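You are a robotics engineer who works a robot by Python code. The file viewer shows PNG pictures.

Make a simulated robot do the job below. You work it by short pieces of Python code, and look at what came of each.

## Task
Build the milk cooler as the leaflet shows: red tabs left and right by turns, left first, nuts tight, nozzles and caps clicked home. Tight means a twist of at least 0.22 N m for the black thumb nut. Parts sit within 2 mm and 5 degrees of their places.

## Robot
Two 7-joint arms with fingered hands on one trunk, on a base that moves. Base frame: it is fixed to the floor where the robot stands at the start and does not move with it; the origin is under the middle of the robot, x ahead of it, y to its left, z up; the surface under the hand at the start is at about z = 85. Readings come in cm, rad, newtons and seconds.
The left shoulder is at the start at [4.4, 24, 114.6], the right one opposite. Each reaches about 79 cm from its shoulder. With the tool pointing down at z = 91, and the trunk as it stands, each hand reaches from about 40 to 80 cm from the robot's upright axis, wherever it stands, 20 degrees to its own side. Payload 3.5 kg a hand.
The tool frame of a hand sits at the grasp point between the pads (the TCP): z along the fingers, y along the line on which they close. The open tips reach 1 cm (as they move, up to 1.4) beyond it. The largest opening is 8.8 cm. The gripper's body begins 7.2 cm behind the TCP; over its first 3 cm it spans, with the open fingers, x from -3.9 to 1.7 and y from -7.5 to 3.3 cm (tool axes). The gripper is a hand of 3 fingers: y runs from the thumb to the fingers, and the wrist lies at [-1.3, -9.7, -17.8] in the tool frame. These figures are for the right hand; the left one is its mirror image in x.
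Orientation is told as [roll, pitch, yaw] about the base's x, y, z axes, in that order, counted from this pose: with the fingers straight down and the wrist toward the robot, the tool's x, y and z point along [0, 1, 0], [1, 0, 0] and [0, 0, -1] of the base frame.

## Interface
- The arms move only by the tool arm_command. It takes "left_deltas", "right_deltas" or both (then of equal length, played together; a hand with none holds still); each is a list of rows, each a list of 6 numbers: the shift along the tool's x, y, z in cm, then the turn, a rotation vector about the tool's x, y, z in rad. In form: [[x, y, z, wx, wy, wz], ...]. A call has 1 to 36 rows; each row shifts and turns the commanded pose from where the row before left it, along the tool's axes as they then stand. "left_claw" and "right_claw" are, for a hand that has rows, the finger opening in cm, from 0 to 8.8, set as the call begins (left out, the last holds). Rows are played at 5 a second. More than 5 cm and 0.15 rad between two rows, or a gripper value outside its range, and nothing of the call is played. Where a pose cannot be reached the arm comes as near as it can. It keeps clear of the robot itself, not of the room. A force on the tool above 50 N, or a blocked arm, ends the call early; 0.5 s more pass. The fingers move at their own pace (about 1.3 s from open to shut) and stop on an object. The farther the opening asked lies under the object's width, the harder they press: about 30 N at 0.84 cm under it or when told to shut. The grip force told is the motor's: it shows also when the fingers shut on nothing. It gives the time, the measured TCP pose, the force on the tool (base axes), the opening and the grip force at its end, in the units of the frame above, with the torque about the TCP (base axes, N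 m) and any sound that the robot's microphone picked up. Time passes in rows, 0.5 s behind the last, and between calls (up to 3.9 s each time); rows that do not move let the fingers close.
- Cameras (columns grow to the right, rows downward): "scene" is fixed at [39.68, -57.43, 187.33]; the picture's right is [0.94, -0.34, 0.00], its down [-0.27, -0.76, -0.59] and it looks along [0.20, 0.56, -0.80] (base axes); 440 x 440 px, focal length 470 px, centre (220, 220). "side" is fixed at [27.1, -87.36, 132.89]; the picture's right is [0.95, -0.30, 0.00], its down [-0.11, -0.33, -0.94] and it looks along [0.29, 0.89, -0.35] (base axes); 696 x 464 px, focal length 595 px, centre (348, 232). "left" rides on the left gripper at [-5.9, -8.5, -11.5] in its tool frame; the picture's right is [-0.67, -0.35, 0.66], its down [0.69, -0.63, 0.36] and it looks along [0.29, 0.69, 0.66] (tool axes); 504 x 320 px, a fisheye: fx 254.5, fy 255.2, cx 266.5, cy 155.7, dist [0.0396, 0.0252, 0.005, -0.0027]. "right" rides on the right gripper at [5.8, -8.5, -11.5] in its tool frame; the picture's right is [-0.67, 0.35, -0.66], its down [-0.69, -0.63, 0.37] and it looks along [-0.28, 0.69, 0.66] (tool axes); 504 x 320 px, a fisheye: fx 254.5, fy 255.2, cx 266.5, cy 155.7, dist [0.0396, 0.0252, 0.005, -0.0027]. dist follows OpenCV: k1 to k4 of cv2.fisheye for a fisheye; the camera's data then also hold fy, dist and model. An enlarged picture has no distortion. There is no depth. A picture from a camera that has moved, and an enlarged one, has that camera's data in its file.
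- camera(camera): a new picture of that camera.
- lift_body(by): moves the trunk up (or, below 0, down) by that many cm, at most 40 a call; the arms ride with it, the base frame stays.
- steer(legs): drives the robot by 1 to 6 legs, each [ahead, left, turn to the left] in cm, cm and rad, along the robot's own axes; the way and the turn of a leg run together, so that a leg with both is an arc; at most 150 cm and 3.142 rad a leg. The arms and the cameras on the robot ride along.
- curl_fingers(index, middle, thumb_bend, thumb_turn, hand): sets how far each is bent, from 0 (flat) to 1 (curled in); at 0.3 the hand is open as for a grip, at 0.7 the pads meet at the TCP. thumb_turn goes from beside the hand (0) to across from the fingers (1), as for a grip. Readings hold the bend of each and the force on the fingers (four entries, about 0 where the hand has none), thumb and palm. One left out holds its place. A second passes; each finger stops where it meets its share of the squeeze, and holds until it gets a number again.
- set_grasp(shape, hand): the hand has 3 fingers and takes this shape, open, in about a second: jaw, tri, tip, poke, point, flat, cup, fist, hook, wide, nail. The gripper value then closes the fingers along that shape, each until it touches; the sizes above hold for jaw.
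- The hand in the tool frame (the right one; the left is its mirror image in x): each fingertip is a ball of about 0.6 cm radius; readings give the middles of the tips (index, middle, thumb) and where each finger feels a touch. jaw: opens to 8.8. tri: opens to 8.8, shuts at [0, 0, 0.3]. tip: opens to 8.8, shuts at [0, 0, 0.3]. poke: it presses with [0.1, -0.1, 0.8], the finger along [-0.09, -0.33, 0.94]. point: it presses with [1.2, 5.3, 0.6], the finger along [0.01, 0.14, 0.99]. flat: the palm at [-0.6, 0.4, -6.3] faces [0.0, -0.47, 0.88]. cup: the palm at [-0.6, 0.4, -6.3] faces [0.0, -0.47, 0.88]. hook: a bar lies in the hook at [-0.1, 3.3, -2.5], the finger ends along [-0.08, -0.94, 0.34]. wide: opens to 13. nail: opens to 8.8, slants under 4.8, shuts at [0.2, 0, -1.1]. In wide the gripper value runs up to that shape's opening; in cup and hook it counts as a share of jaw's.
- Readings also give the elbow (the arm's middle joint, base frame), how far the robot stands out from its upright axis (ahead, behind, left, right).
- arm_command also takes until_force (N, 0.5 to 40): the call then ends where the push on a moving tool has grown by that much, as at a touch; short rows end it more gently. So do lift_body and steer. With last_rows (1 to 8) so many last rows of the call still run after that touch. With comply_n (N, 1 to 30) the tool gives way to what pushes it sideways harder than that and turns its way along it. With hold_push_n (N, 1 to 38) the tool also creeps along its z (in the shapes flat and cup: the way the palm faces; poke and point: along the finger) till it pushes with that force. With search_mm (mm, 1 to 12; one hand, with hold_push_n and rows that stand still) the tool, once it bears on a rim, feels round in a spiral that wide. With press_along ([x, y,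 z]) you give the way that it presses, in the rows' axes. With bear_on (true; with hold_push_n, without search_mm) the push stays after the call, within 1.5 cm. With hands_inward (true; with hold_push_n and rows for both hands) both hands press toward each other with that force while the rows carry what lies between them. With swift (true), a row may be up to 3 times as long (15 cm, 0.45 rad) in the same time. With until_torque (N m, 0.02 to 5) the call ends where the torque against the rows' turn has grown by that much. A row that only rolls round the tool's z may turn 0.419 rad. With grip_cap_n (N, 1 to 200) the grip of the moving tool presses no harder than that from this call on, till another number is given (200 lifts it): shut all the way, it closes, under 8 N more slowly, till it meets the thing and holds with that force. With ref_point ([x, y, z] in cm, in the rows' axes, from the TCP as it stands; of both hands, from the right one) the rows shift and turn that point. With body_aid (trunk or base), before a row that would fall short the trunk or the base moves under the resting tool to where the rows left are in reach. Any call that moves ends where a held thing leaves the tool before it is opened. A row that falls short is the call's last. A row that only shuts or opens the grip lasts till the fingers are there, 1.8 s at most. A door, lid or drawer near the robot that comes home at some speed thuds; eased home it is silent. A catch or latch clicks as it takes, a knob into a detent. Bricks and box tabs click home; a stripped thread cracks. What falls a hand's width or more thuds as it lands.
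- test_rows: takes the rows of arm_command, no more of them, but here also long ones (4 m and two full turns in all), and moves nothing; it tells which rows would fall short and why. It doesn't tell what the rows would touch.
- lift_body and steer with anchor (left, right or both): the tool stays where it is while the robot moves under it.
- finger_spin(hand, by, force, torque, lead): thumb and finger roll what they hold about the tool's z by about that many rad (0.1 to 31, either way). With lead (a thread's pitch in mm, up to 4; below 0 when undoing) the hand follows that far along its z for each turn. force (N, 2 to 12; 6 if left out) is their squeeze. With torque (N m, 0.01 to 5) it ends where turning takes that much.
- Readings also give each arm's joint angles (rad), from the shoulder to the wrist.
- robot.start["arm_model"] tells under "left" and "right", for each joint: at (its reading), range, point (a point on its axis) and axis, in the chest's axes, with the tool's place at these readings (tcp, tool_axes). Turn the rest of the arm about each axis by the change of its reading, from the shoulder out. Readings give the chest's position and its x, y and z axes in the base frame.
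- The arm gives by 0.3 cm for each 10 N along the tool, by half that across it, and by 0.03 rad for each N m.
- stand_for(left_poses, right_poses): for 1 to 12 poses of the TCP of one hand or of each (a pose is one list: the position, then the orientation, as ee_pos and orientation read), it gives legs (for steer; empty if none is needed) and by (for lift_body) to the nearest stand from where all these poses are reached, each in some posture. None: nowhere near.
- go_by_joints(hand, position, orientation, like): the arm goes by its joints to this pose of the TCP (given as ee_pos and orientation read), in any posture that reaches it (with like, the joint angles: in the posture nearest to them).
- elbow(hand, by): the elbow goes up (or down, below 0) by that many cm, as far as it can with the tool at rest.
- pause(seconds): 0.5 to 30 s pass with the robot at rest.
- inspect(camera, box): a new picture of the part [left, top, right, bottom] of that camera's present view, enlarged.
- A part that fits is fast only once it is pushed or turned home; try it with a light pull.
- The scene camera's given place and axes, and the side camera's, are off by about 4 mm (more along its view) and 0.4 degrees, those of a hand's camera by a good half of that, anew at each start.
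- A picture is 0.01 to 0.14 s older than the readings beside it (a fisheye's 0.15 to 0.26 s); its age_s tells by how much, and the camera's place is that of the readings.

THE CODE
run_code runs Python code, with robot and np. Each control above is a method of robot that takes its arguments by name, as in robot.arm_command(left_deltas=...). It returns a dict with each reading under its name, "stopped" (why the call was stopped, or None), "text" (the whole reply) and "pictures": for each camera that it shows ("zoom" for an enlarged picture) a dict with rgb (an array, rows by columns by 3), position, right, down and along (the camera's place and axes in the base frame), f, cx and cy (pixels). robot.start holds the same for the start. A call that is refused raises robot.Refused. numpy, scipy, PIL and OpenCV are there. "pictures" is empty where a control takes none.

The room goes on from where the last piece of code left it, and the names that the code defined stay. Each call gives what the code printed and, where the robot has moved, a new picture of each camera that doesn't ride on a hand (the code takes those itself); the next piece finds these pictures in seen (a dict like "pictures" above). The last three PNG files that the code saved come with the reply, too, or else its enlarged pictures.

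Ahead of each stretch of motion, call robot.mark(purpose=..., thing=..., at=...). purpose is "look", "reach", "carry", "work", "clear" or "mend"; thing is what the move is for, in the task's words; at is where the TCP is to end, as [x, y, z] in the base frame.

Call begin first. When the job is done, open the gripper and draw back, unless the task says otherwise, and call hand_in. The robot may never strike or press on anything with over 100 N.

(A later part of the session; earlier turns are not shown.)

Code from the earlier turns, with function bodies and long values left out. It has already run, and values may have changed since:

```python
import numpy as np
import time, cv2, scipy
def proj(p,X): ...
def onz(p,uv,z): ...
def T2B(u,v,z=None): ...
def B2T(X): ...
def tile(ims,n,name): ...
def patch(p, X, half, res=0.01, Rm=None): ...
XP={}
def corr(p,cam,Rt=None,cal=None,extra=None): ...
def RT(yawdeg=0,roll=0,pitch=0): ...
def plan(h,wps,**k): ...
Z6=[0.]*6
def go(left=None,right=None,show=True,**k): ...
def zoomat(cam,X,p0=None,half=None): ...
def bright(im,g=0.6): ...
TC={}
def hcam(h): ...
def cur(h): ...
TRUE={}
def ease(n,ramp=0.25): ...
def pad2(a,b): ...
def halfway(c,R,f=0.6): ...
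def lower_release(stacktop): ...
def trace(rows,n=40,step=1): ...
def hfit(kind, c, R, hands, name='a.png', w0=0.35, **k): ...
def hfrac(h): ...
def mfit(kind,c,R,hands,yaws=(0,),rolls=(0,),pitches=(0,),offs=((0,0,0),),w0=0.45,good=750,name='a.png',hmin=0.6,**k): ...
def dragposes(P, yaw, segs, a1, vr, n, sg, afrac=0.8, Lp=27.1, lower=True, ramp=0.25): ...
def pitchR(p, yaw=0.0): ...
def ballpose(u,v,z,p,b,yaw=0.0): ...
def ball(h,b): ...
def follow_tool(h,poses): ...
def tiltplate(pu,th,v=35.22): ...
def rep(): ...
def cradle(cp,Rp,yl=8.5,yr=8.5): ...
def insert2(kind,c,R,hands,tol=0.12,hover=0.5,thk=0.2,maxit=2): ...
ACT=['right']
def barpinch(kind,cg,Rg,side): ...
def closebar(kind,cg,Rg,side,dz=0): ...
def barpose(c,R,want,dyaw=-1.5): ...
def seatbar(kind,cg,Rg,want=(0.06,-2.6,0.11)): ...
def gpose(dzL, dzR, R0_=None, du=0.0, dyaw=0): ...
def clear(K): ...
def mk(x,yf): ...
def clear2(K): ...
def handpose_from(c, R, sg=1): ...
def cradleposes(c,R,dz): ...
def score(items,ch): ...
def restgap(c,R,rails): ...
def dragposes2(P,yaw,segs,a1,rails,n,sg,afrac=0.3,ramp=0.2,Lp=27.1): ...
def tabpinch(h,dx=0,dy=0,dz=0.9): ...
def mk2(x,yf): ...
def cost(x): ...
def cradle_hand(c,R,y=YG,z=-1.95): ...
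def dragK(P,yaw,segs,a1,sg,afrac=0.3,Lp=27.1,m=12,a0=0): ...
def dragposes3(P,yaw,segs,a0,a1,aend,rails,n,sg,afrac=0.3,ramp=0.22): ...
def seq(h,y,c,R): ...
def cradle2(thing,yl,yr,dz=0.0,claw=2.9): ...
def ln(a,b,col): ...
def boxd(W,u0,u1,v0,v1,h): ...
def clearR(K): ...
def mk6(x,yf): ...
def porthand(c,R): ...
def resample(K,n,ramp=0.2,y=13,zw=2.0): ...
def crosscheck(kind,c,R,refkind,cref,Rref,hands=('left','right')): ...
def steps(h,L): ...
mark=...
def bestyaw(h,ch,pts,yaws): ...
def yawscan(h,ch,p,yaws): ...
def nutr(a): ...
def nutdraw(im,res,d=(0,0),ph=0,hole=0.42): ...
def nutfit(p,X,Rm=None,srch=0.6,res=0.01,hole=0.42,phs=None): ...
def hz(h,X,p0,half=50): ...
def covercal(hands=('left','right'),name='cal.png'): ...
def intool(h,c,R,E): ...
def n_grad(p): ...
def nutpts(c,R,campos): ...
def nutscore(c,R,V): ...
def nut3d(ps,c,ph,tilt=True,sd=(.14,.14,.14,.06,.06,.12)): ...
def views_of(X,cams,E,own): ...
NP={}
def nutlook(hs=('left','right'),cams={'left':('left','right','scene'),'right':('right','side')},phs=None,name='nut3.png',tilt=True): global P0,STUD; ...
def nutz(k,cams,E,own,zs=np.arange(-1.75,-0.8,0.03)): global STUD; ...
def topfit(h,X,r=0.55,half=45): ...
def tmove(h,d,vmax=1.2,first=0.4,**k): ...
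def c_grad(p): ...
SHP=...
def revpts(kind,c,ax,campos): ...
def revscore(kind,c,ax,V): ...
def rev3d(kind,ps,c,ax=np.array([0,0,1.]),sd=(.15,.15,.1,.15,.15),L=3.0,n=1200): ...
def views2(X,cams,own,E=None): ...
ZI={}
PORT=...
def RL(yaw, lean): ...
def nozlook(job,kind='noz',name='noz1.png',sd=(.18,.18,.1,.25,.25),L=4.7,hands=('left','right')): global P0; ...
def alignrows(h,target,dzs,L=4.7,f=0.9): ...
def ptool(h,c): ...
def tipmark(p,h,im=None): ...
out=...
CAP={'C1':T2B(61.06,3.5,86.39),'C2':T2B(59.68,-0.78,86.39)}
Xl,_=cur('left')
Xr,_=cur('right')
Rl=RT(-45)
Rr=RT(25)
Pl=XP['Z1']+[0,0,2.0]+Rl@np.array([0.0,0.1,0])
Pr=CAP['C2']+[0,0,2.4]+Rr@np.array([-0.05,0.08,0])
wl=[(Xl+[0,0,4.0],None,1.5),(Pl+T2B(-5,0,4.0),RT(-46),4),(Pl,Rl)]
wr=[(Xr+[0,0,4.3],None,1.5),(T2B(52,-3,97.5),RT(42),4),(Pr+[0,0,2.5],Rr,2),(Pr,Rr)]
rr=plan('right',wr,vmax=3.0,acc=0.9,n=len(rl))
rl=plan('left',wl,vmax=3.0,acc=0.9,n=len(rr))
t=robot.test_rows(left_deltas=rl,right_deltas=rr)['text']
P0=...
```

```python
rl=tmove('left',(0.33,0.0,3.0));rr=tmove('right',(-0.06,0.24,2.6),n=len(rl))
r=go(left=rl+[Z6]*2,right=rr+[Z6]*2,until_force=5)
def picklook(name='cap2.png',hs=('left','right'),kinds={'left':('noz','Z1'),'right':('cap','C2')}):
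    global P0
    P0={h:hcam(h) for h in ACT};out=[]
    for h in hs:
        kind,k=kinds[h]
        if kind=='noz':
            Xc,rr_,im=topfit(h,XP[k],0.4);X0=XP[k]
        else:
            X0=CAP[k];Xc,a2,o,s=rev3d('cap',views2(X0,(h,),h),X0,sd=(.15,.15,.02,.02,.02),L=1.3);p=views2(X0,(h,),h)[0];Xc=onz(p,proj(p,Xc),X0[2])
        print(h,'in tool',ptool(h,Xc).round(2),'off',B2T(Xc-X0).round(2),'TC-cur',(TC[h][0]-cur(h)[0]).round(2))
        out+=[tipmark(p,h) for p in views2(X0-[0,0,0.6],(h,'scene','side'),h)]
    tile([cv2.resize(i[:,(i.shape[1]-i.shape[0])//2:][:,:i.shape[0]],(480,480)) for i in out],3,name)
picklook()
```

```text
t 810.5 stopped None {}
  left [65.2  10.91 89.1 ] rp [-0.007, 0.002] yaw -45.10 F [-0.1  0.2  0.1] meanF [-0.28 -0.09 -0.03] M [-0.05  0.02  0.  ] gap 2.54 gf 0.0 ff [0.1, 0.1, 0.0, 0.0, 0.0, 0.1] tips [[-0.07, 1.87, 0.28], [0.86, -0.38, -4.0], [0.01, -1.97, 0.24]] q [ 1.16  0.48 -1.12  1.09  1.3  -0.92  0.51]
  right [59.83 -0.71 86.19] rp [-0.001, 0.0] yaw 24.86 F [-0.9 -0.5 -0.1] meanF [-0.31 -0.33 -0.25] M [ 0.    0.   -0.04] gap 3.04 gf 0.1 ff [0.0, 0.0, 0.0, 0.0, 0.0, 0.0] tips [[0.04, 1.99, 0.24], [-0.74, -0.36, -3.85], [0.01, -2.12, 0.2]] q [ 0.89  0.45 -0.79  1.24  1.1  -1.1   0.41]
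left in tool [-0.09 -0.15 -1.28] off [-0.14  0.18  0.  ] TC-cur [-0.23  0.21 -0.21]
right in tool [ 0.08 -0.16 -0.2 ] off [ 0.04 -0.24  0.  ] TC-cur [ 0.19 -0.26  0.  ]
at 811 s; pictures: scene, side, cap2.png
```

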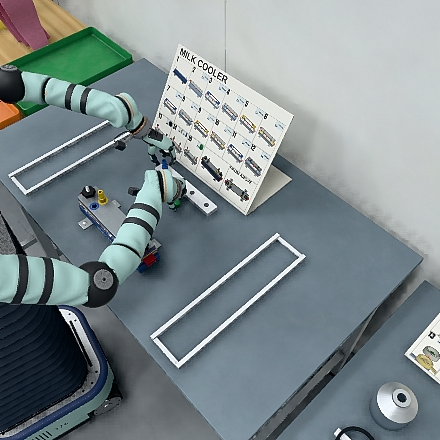

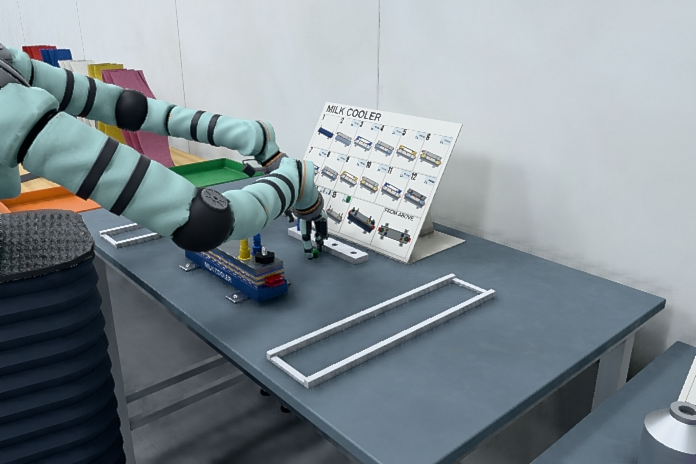

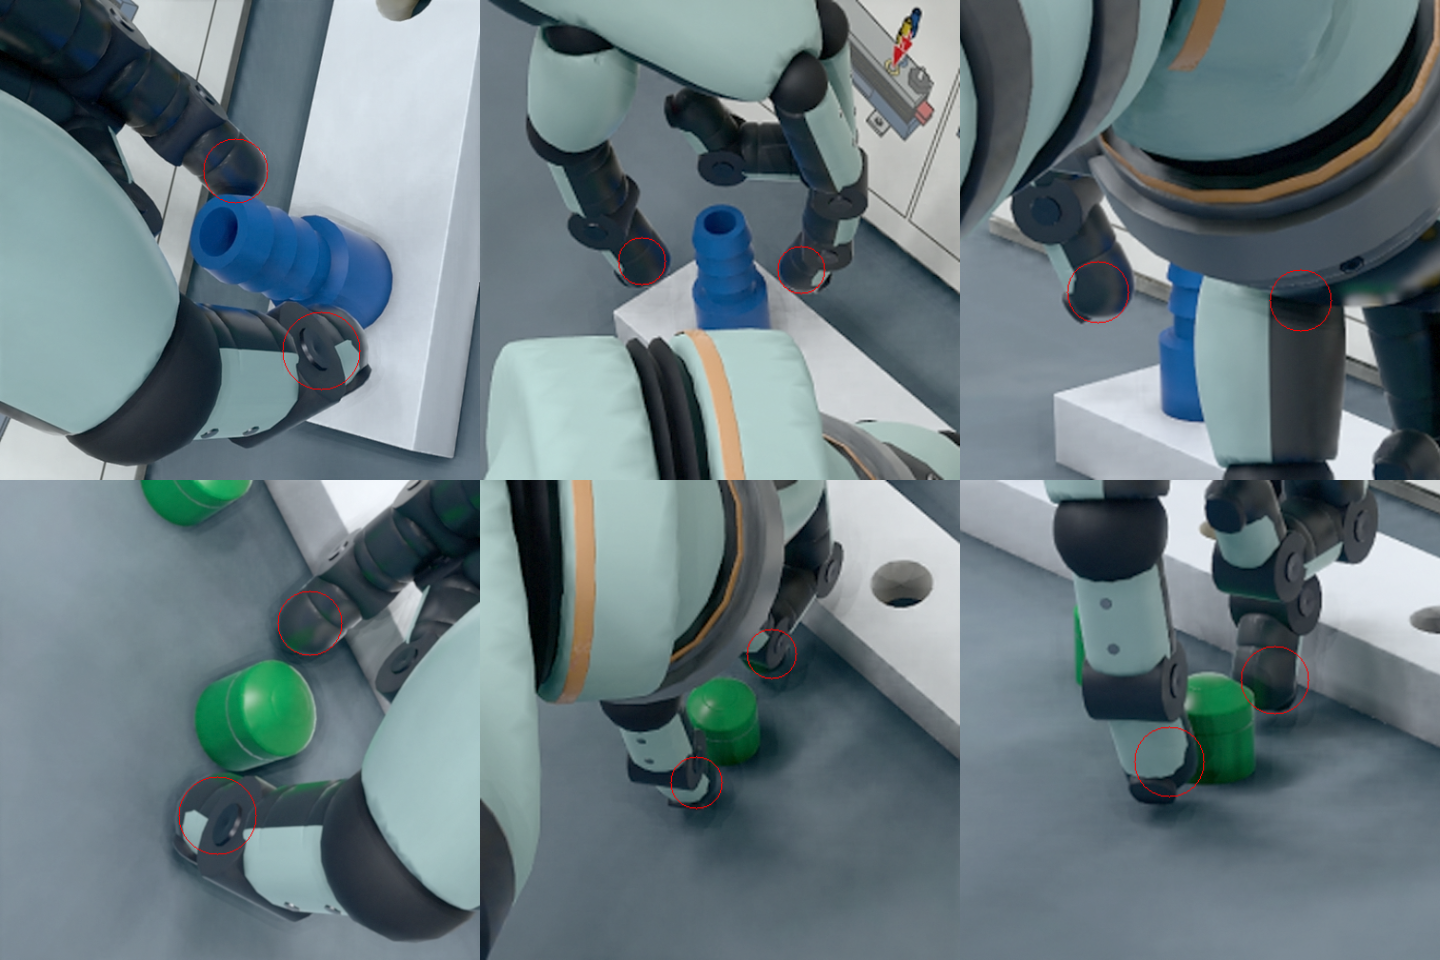

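View /workdir/runs/start0/cap2.png

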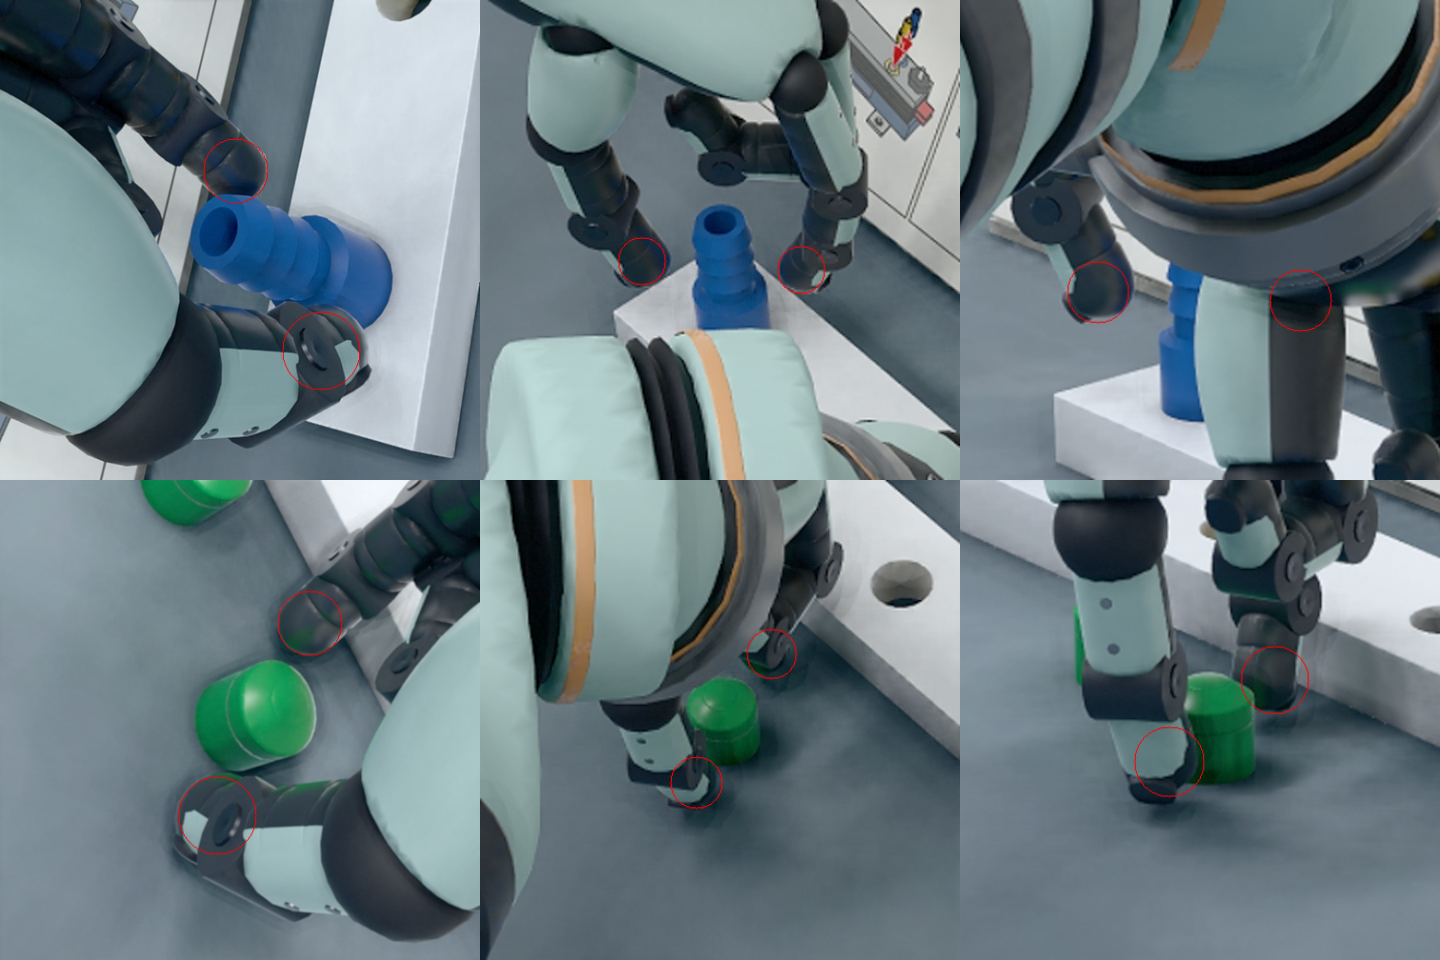

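```python
r=go(left=[[-0.03,-0.03,0,0,0,0]]+[Z6]*7,right=[[0.03,-0.06,0,0,0,0]]+[Z6]*7,left_claw=0,right_claw=0,grip_cap_n=7)
picklook('cap1.png')
```

```text
t 813.3 stopped None {'left_touch': [[-0.13, 0.47, 0.44], None, [-0.08, -0.81, 0.23]], 'right_touch': [[0.15, 0.59, 0.32], None, [-0.03, -0.89, 0.22]]}
  left [65.21 10.91 89.12] rp [-0.007, 0.0] yaw -45.10 F [ 0.2 -0.2 -0.4] meanF [ 0.26 -0.25 -0.25] M [0.02 0.   0.  ] gap 0.59 gf 6.9 ff [6.9, 0.0, 0.0, 0.1, 6.8, 0.1] tips [[-0.1, 0.96, 0.38], [0.68, -0.2, -4.91], [0.03, -1.22, 0.29]] q [ 1.16  0.48 -1.12  1.09  1.3  -0.92  0.51]
  right [59.82 -0.71 86.2 ] rp [-0.001, 0.0] yaw 24.86 F [ 0.  -0.2  0.3] meanF [ 0.32  0.03 -0.13] M [ 0.01 -0.    0.06] gap 1.09 gf 6.7 ff [6.8, 0.0, 0.1, 0.0, 6.6, 0.1] tips [[0.07, 1.0, 0.34], [-0.79, -0.19, -4.88], [0.0, -1.44, 0.36]] q [ 0.89  0.45 -0.79  1.24  1.1  -1.1   0.41]
left in tool [-0.12 -0.24 -1.26] off [-0.22  0.24  0.  ] TC-cur [-0.24  0.21 -0.21]
right in tool [-0.01 -0.09 -0.19] off [ 0.14 -0.28  0.  ] TC-cur [ 0.19 -0.25  0.  ]
at 813 s; pictures: scene, side, cap1.png
```

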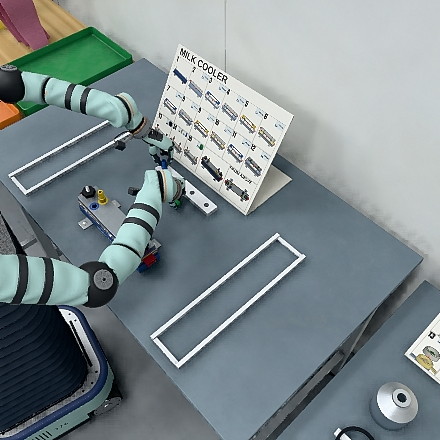

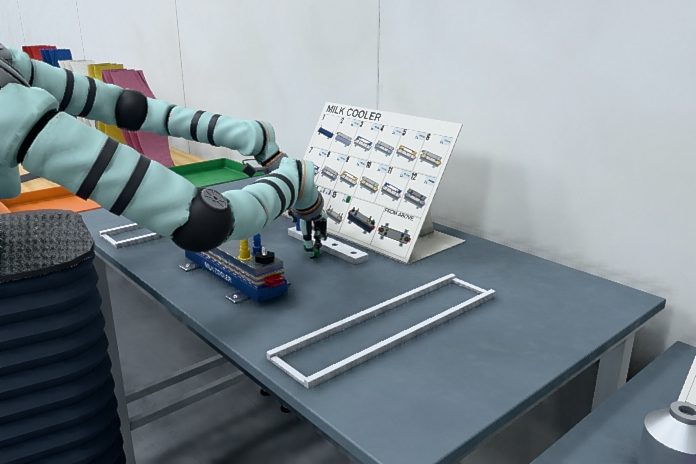

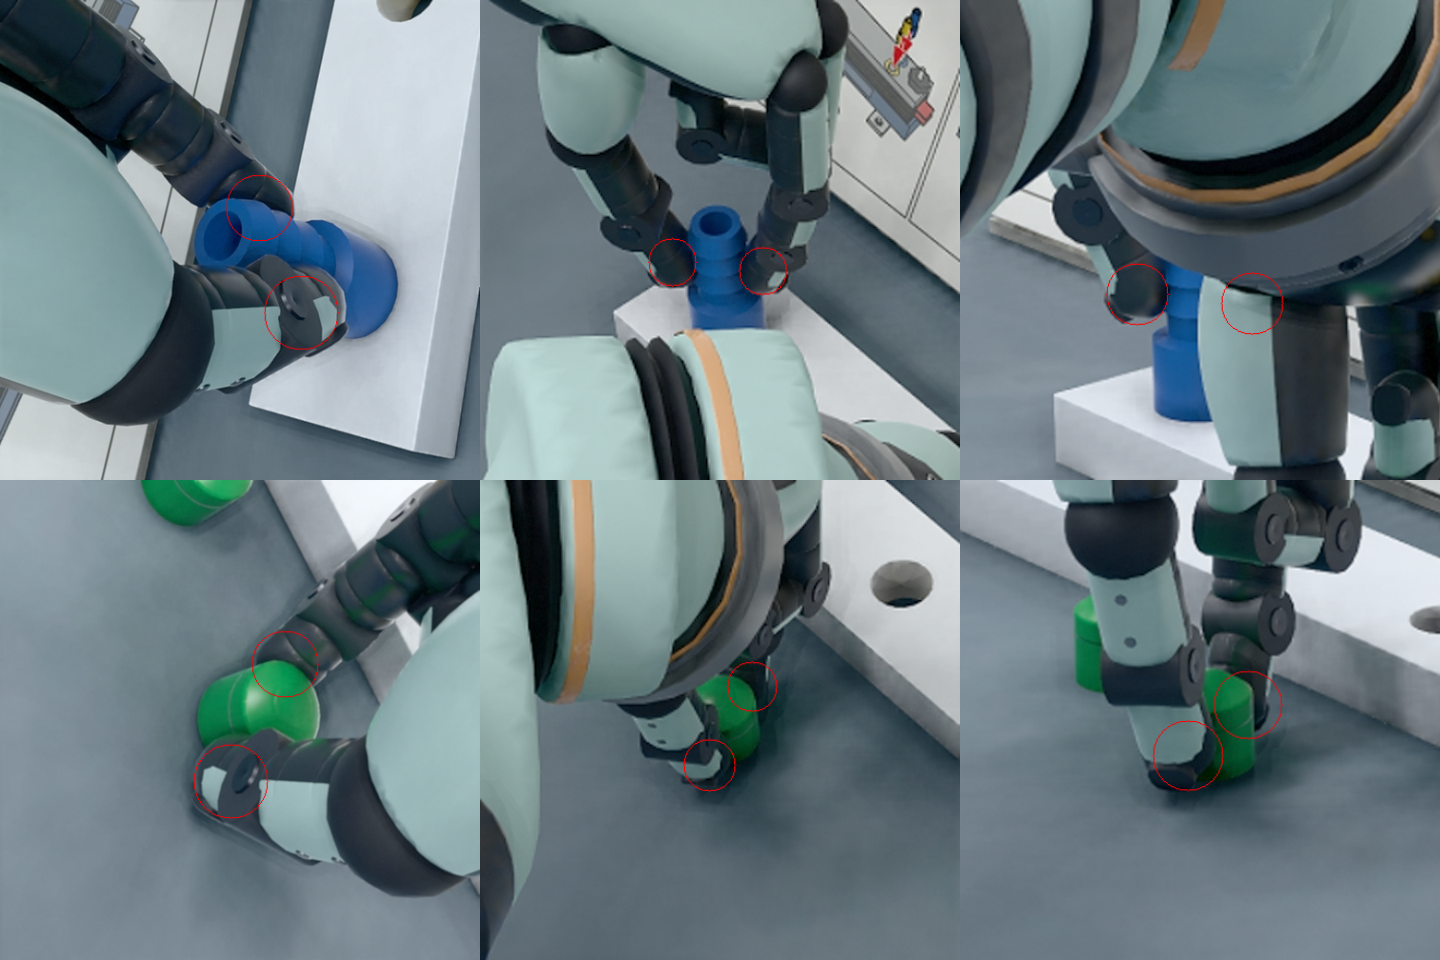

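```python
ZI['left']=(np.array([-0.08,-0.18,-1.15]),np.array([0,0,-1.]));ZI['right']=(np.array([0.03,-0.1,-0.17]),np.array([0,0,-1.]))
PORT['SR']=XP['SR'];PORT['SL']=XP['SL']
Xl,_=cur('left');Xr,_=cur('right');Rl=RT(-72);Rr=RT(42)
Pl=PORT['FL']+[0,0,5.35]-Rl@ZI['left'][0];Pr=XP['SR']+[0,0,1.35+0.6]-Rr@ZI['right'][0]+T2B(0.2,0,0)
wl=[(Xl+[0,0,2.2],None,0.8),(Xl+T2B(-5,-0.3,9.5),RT(-50),4),(Pl+T2B(1.8,0.1,4.8),RT(-70),2.5),(Pl+[0,0,1.5],Rl,0.8),(Pl,Rl)]
wr=[(Xr+[0,0,2.5],None,1.2),(Xr+T2B(-4,-4,11),RT(30),4),(Pr+T2B(2,-0.5,2.2),RT(41),1.5),(Pr,Rr)]
rl=plan('left',wl,vmax=2.6,acc=0.5);rr=plan('right',wr,vmax=2.6,acc=0.5,n=len(rl));rl=plan('left',wl,vmax=2.6,acc=0.5,n=len(rr))
t=robot.test_rows(left_deltas=rl,right_deltas=rr)['text'];print(t[:100],len(rl));trace({'left':rl,'right':rr},step=2)
def nozlook(job,name='noz1.png',sd=(.15,.15,.1,.18,.18),hands=('left','right')):
    global P0
    c,R,E=covercal(hands,name='cal.png');P0={h:hcam(h) for h in hands};out=[]
    for h,k,cams,kind in job:
        L=1.35 if kind=='cap' else 4.7
        X,Rh=TRUE[h];c0=X+Rh@ZI[h][0];a0=Rh@ZI[h][1];a0/=np.linalg.norm(a0)
        c2,a2,o,s=rev3d(kind,views2(c0-[0,0,1.3 if kind=='cap' else 2.6],cams,h,E),c0,ax=a0,sd=sd if kind!='cap' else (.12,.12,.1,.1,.1),L=min(L,3));out+=o
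        ZI[h]=(Rh.T@(c2-X),Rh.T@a2);NP[h]=(c2,a2)
        print(h,'top-port',B2T(c2-PORT[k]).round(3),'tip-port',B2T(c2-L*a2-PORT[k]).round(3),'axis',B2T(a2).round(3),'top in tool',ZI[h][0].round(2),round(s,3))
    tile(out,4,name)
if 'every row' in t:
    mark('carry','blue nozzle for the front-left port, right green cap',Pl-[0,0,1.6])
    r=go(left=rl+[Z6]*2,right=rr+[Z6]*2)
    if not r['stopped']: nozlook([('left','FL',('left','right','scene','side'),'noz'),('right','SR',('right','left','scene','side'),'cap')])
```

```text
every row is in reach
left fingertips at the last pose, as now bent (base frame): [[34.3, 24.0, 95.4 18
left [[65.2, 10.9, 89.7], [64.7, 10.9, 92.1], [62.2, 10.7, 95.7], [58.2, 10.5, 98.7], [53.2, 10.1, 99.4], [48.1, 9.7, 100.0], [43.6, 9.4, 100.4], [41.3, 9.2, 98.2], [40.9, 9.2, 96.3]]
right [[59.8, -0.7, 86.6], [59.7, -0.8, 88.6], [58.4, -2.1, 91.6], [56.6, -3.9, 95.3], [53.3, -5.8, 97.5], [49.3, -7.6, 98.1], [46.0, -9.1, 98.5], [43.6, -9.7, 98.0], [42.6, -9.4, 96.8]]
t 817.4 stopped None {'left_touch': [[-0.13, 0.55, 0.4], None, [-0.15, -0.7, 0.26]], 'right_touch': [[0.06, 0.77, 0.34], None, [0.08, -0.88, 0.19]]}
  left [40.79  9.12 95.91] rp [0.003, 0.004] yaw -71.69 F [-0.6  0.3 -0.5] meanF [-0.04 -0.21 -0.35] M [ 0.02  0.01 -0.02] gap 0.59 gf 7.0 ff [6.6, 0.0, 0.1, 0.0, 6.5, 0.0] tips [[-0.1, 0.96, 0.38], [0.68, -0.2, -4.91], [-0.17, -1.17, 0.32]] q [ 1.13  0.71 -1.21  2.08  1.23 -1.23  0.91]
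  right [42.35 -9.47 96.4 ] rp [0.001, -0.002] yaw 42.16 F [ 0.2  0.2 -0.8] meanF [-0.05  0.15 -0.37] M [-0.02  0.02  0.  ] gap 1.06 gf 6.4 ff [6.9, 0.0, 0.0, 0.0, 6.8, 0.0] tips [[0.02, 0.98, 0.32], [-0.79, -0.19, -4.88], [0.14, -1.23, 0.29]] q [ 0.57  1.06 -0.55  2.06  1.59 -1.3   0.3 ]
part [42.052  2.186 91.697] rpy [-0.01  0.22 -0.43] {'le+1': '92/250', 'le-1': '90/252', 'ri+1': '128/223', 'ri-1': '124/253', 'sc+1': '91/250', 'sc-1': '73/290', 'si+1': '17/250', 'si-1': '138/290'} sd [0.007 0.015 0.013] [0.06 0.11 0.04]
   left in tool [-0.932  7.328  4.113] tilt [-0.28  0.31 71.23] true-read [-0.17  0.29 -0.07] E [-0.13  0.09  0.16]
   right in tool [8.768 7.842 4.875] tilt [ -0.15   0.18 -42.69] true-read [-0.2  -0.12  0.14] E [-0.03  0.1   0.05]
left top-port [-0.112  0.035  5.15 ] tip-port [-0.248  0.273  0.459] axis [ 0.029 -0.051  0.998] top in tool [-0.02  0.02 -0.99] 2.019
right top-port [ 0.104 -0.169  1.983] tip-port [ 0.135 -0.178  0.633] axis [-0.022  0.007  1.   ] top in tool [ 0.03 -0.   -0.21] 2.411
at 817 s; pictures: scene, side, cal.png, noz1.png
```

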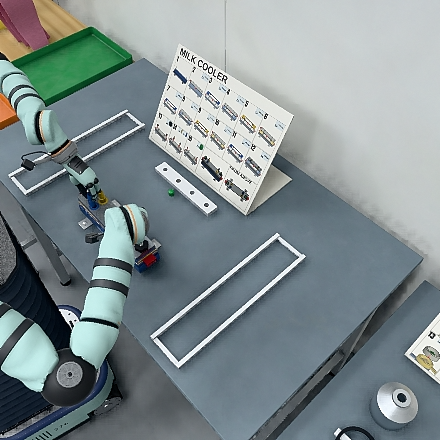

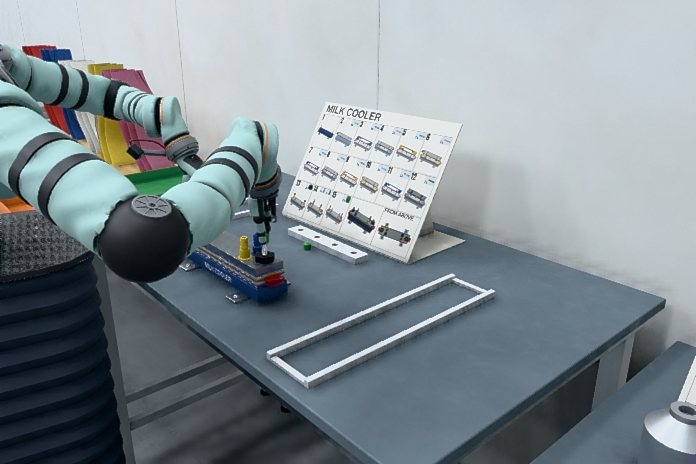

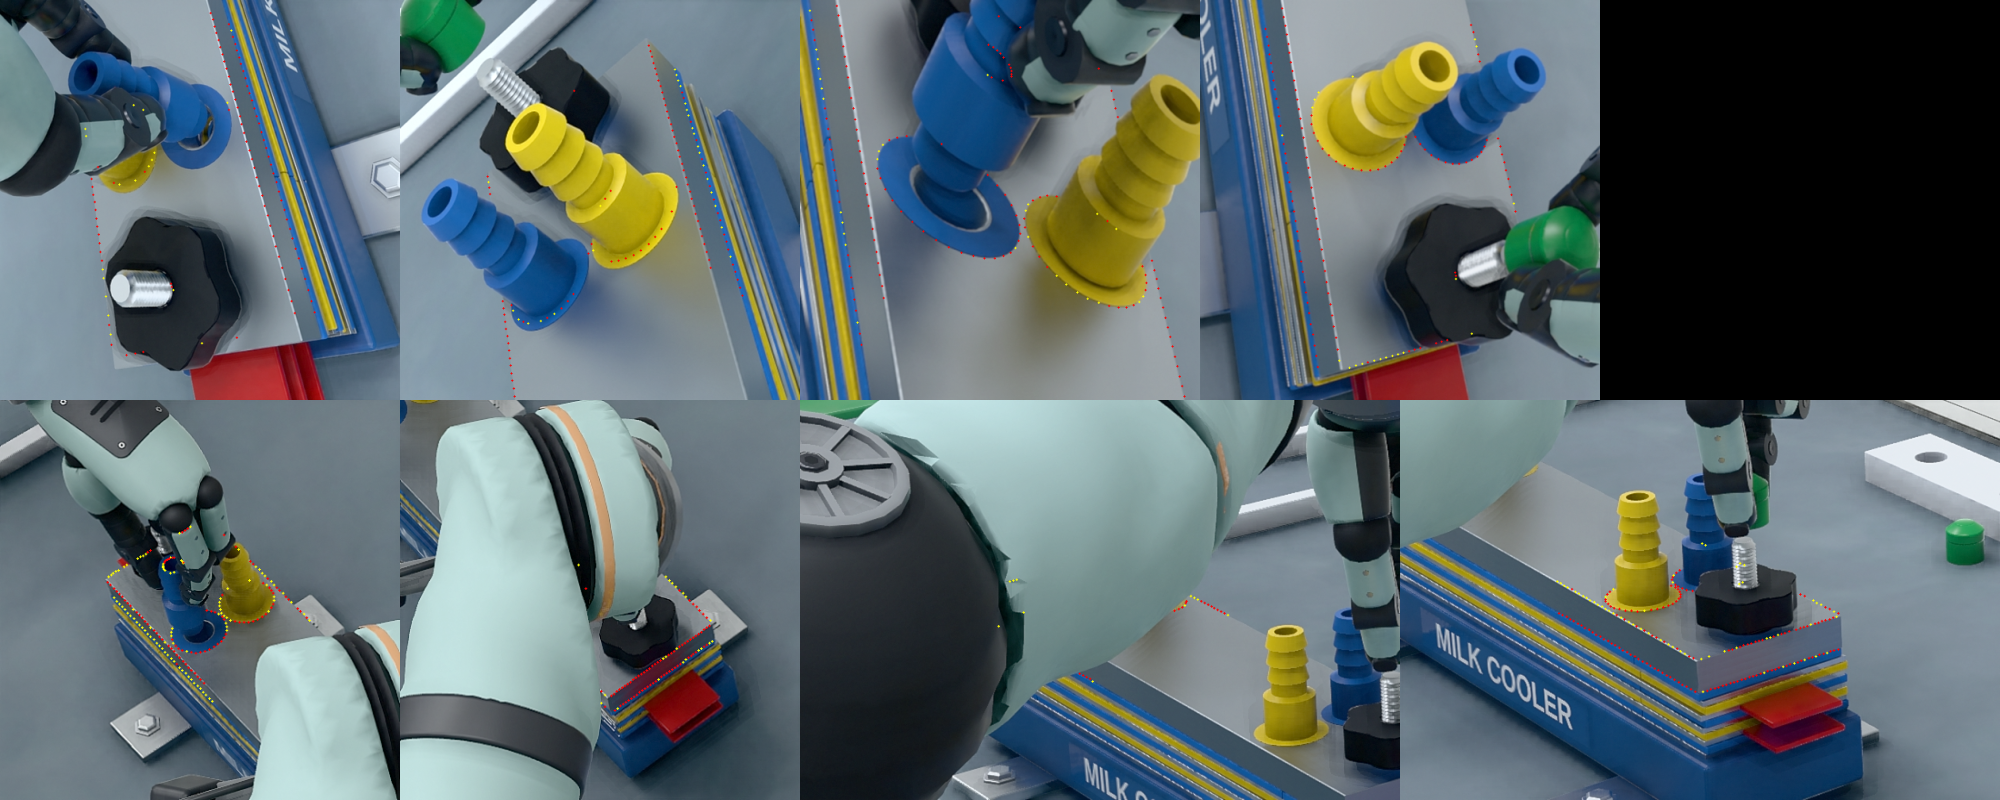

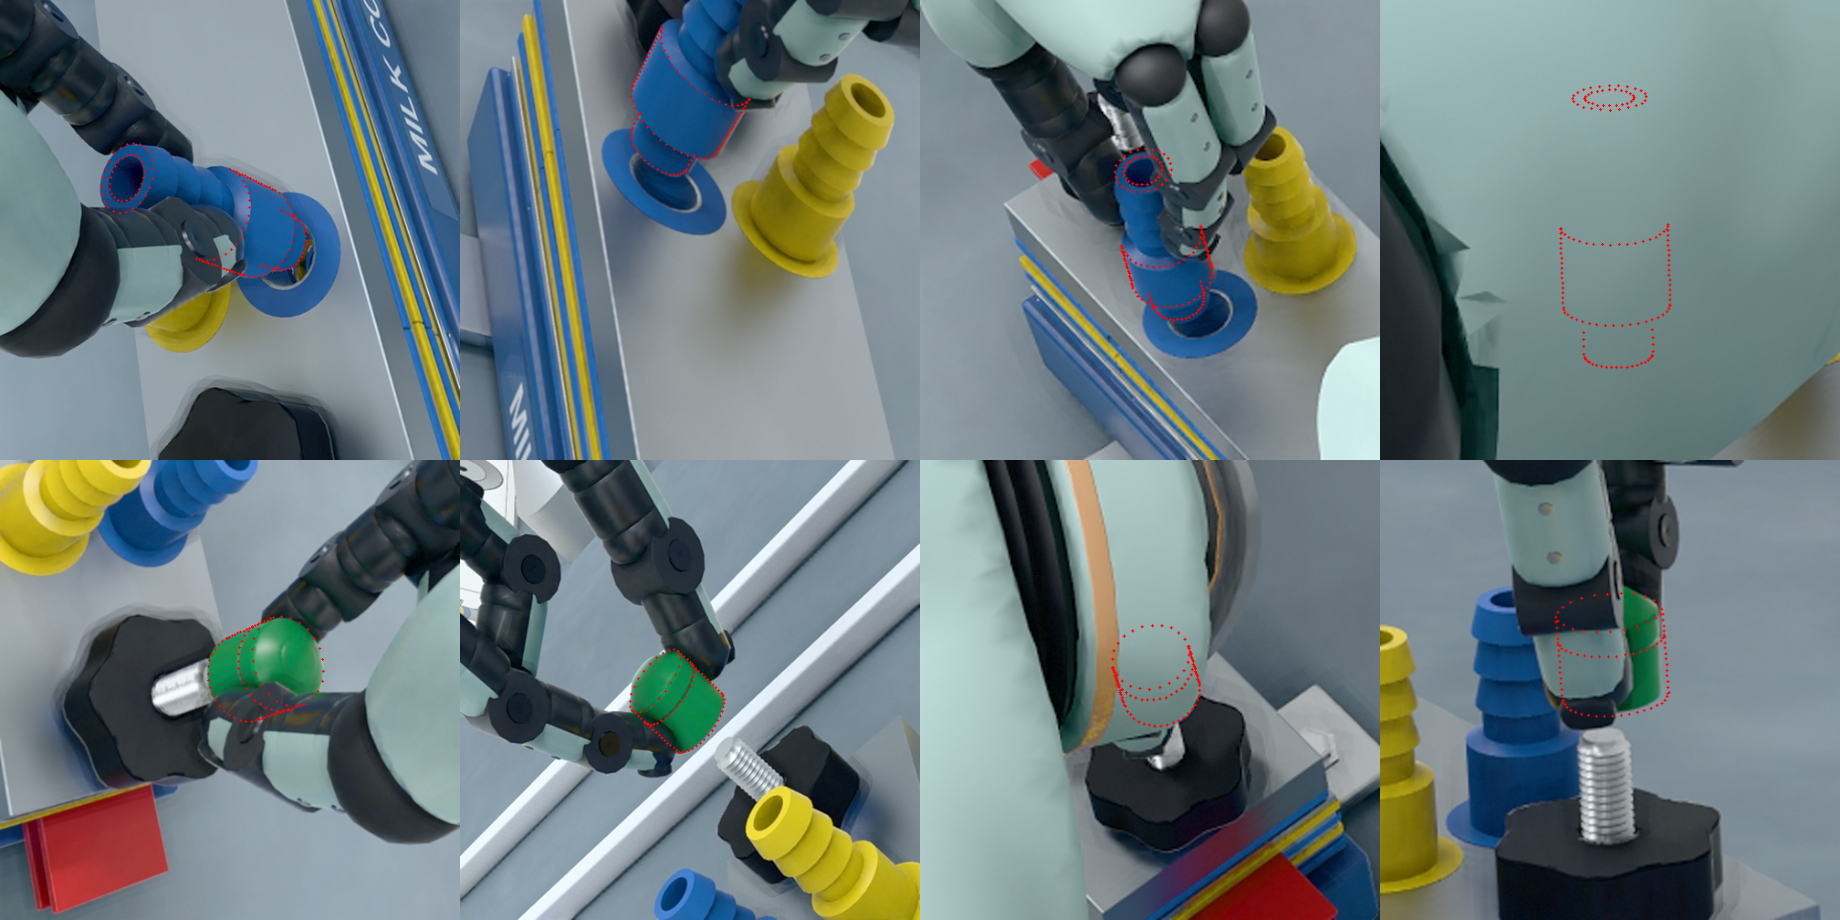

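```python
rl=alignrows('left',PORT['FL'],[(0.42,0.4),(0.3,0.8),(0.15,1),(0.08,1)],f=0.8)
r=go(left=rl+[Z6]*2,until_force=3.5)
nozlook([('left','FL',('left','right','scene'),'noz')],sd=(.15,.15,.15,.15,.15))
def seated(k,cams,E=None):
    c2,a2,o,s=rev3d('nozin',views2(PORT[k]+[0,0,1.8],cams,None,E),PORT[k]+[0,0,3.72],sd=(.06,.06,.08,.05,.05))
    print(k,'top-port',B2T(c2-PORT[k]).round(3),'axis',B2T(a2).round(3),round(s,2));return o
c,R,E=covercal(name='cal.png');P0={h:hcam(h) for h in ACT}
tile(seated('BL',('right','scene'),E)+seated('BR',('right','left'),E)+seated('FR',('right','left','side'),E),4,'noz2.png')
```

```text
t 818.8 stopped None {'left_touch': [[-0.09, 0.52, 0.33], None, [-0.06, -0.68, 0.25]], 'right_touch': [[0.11, 0.64, 0.35], None, [0.0, -0.89, 0.15]]}
  left [41.1   9.16 95.47] rp [0.009, -0.043] yaw -71.63 F [-0.1  0.6  0. ] meanF [ 0.02 -0.46 -0.22] M [-0.01  0.    0.02] gap 0.59 gf 6.8 ff [6.6, 0.0, 0.0, 0.0, 6.6, 0.0] tips [[-0.1, 0.96, 0.38], [0.68, -0.2, -4.91], [-0.17, -1.17, 0.32]] q [ 1.09  0.72 -1.2   2.09  1.16 -1.18  0.89]
  right [42.36 -9.47 96.4 ] rp [0.001, -0.002] yaw 42.16 F [-0.3 -0.7  0.4] meanF [-0.47 -0.05  0.33] M [-0.02 -0.   -0.01] gap 1.06 gf 7.0 ff [7.0, 0.0, 0.0, 0.0, 6.8, 0.0] tips [[0.02, 0.98, 0.32], [-0.79, -0.19, -4.88], [0.14, -1.23, 0.29]] q [ 0.57  1.06 -0.55  2.06  1.59 -1.3   0.3 ]
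part [42.044  2.206 91.682] rpy [ 0.02 -0.07 -0.47] {'le+1': '139/250', 'le-1': '126/252', 'ri+1': '123/225', 'ri-1': '119/253', 'sc+1': '84/250', 'sc-1': '82/290', 'si+1': '16/250', 'si-1': '124/290'} sd [0.007 0.015 0.014] [0.06 0.1  0.04]
   left in tool [-1.108  6.651  4.042] tilt [ 2.15  1.17 71.28] true-read [-0.17 -0.15 -0.02] E [-0.03 -0.11  0.09]
   right in tool [8.755 7.822 4.88 ] tilt [ -0.14  -0.13 -42.69] true-read [-0.22 -0.08  0.13] E [-0.05  0.13  0.02]
left top-port [ 0.077 -0.223  4.892] tip-port [ 0.048 -0.222  0.193] axis [ 0.006 -0.     1.   ] top in tool [-0.07 -0.1  -1.13] 2.194
part [42.051  2.187 91.706] rpy [ 0.04  0.07 -0.44] {'le+1': '138/250', 'le-1': '137/252', 'ri+1': '127/224', 'ri-1': '125/253', 'sc+1': '69/250', 'sc-1': '74/290', 'si+1': '12/250', 'si-1': '127/290'} sd [0.008 0.015 0.014] [0.06 0.1  0.04]
   left in tool [-1.111  6.645  4.032] tilt [ 2.18  1.3  71.3 ] true-read [-0.16 -0.17 -0.01] E [-0.02 -0.14  0.1 ]
   right in tool [8.753 7.819 4.88 ] tilt [-1.200e-01  1.000e-02 -4.267e+01] true-read [-0.21 -0.1   0.15] E [-0.04  0.11  0.05]
BL top-port [-0.033 -0.164  3.894] axis [-0.005 -0.017  1.   ] 1.55
BR top-port [-0.004  0.024  3.71 ] axis [-0.005  0.009  1.   ] 1.8
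FR top-port [0.017 0.042 3.714] axis [0.011 0.01  1.   ] 3.13
at 819 s; pictures: scene, side, noz1.png, cal.png, noz2.png
```

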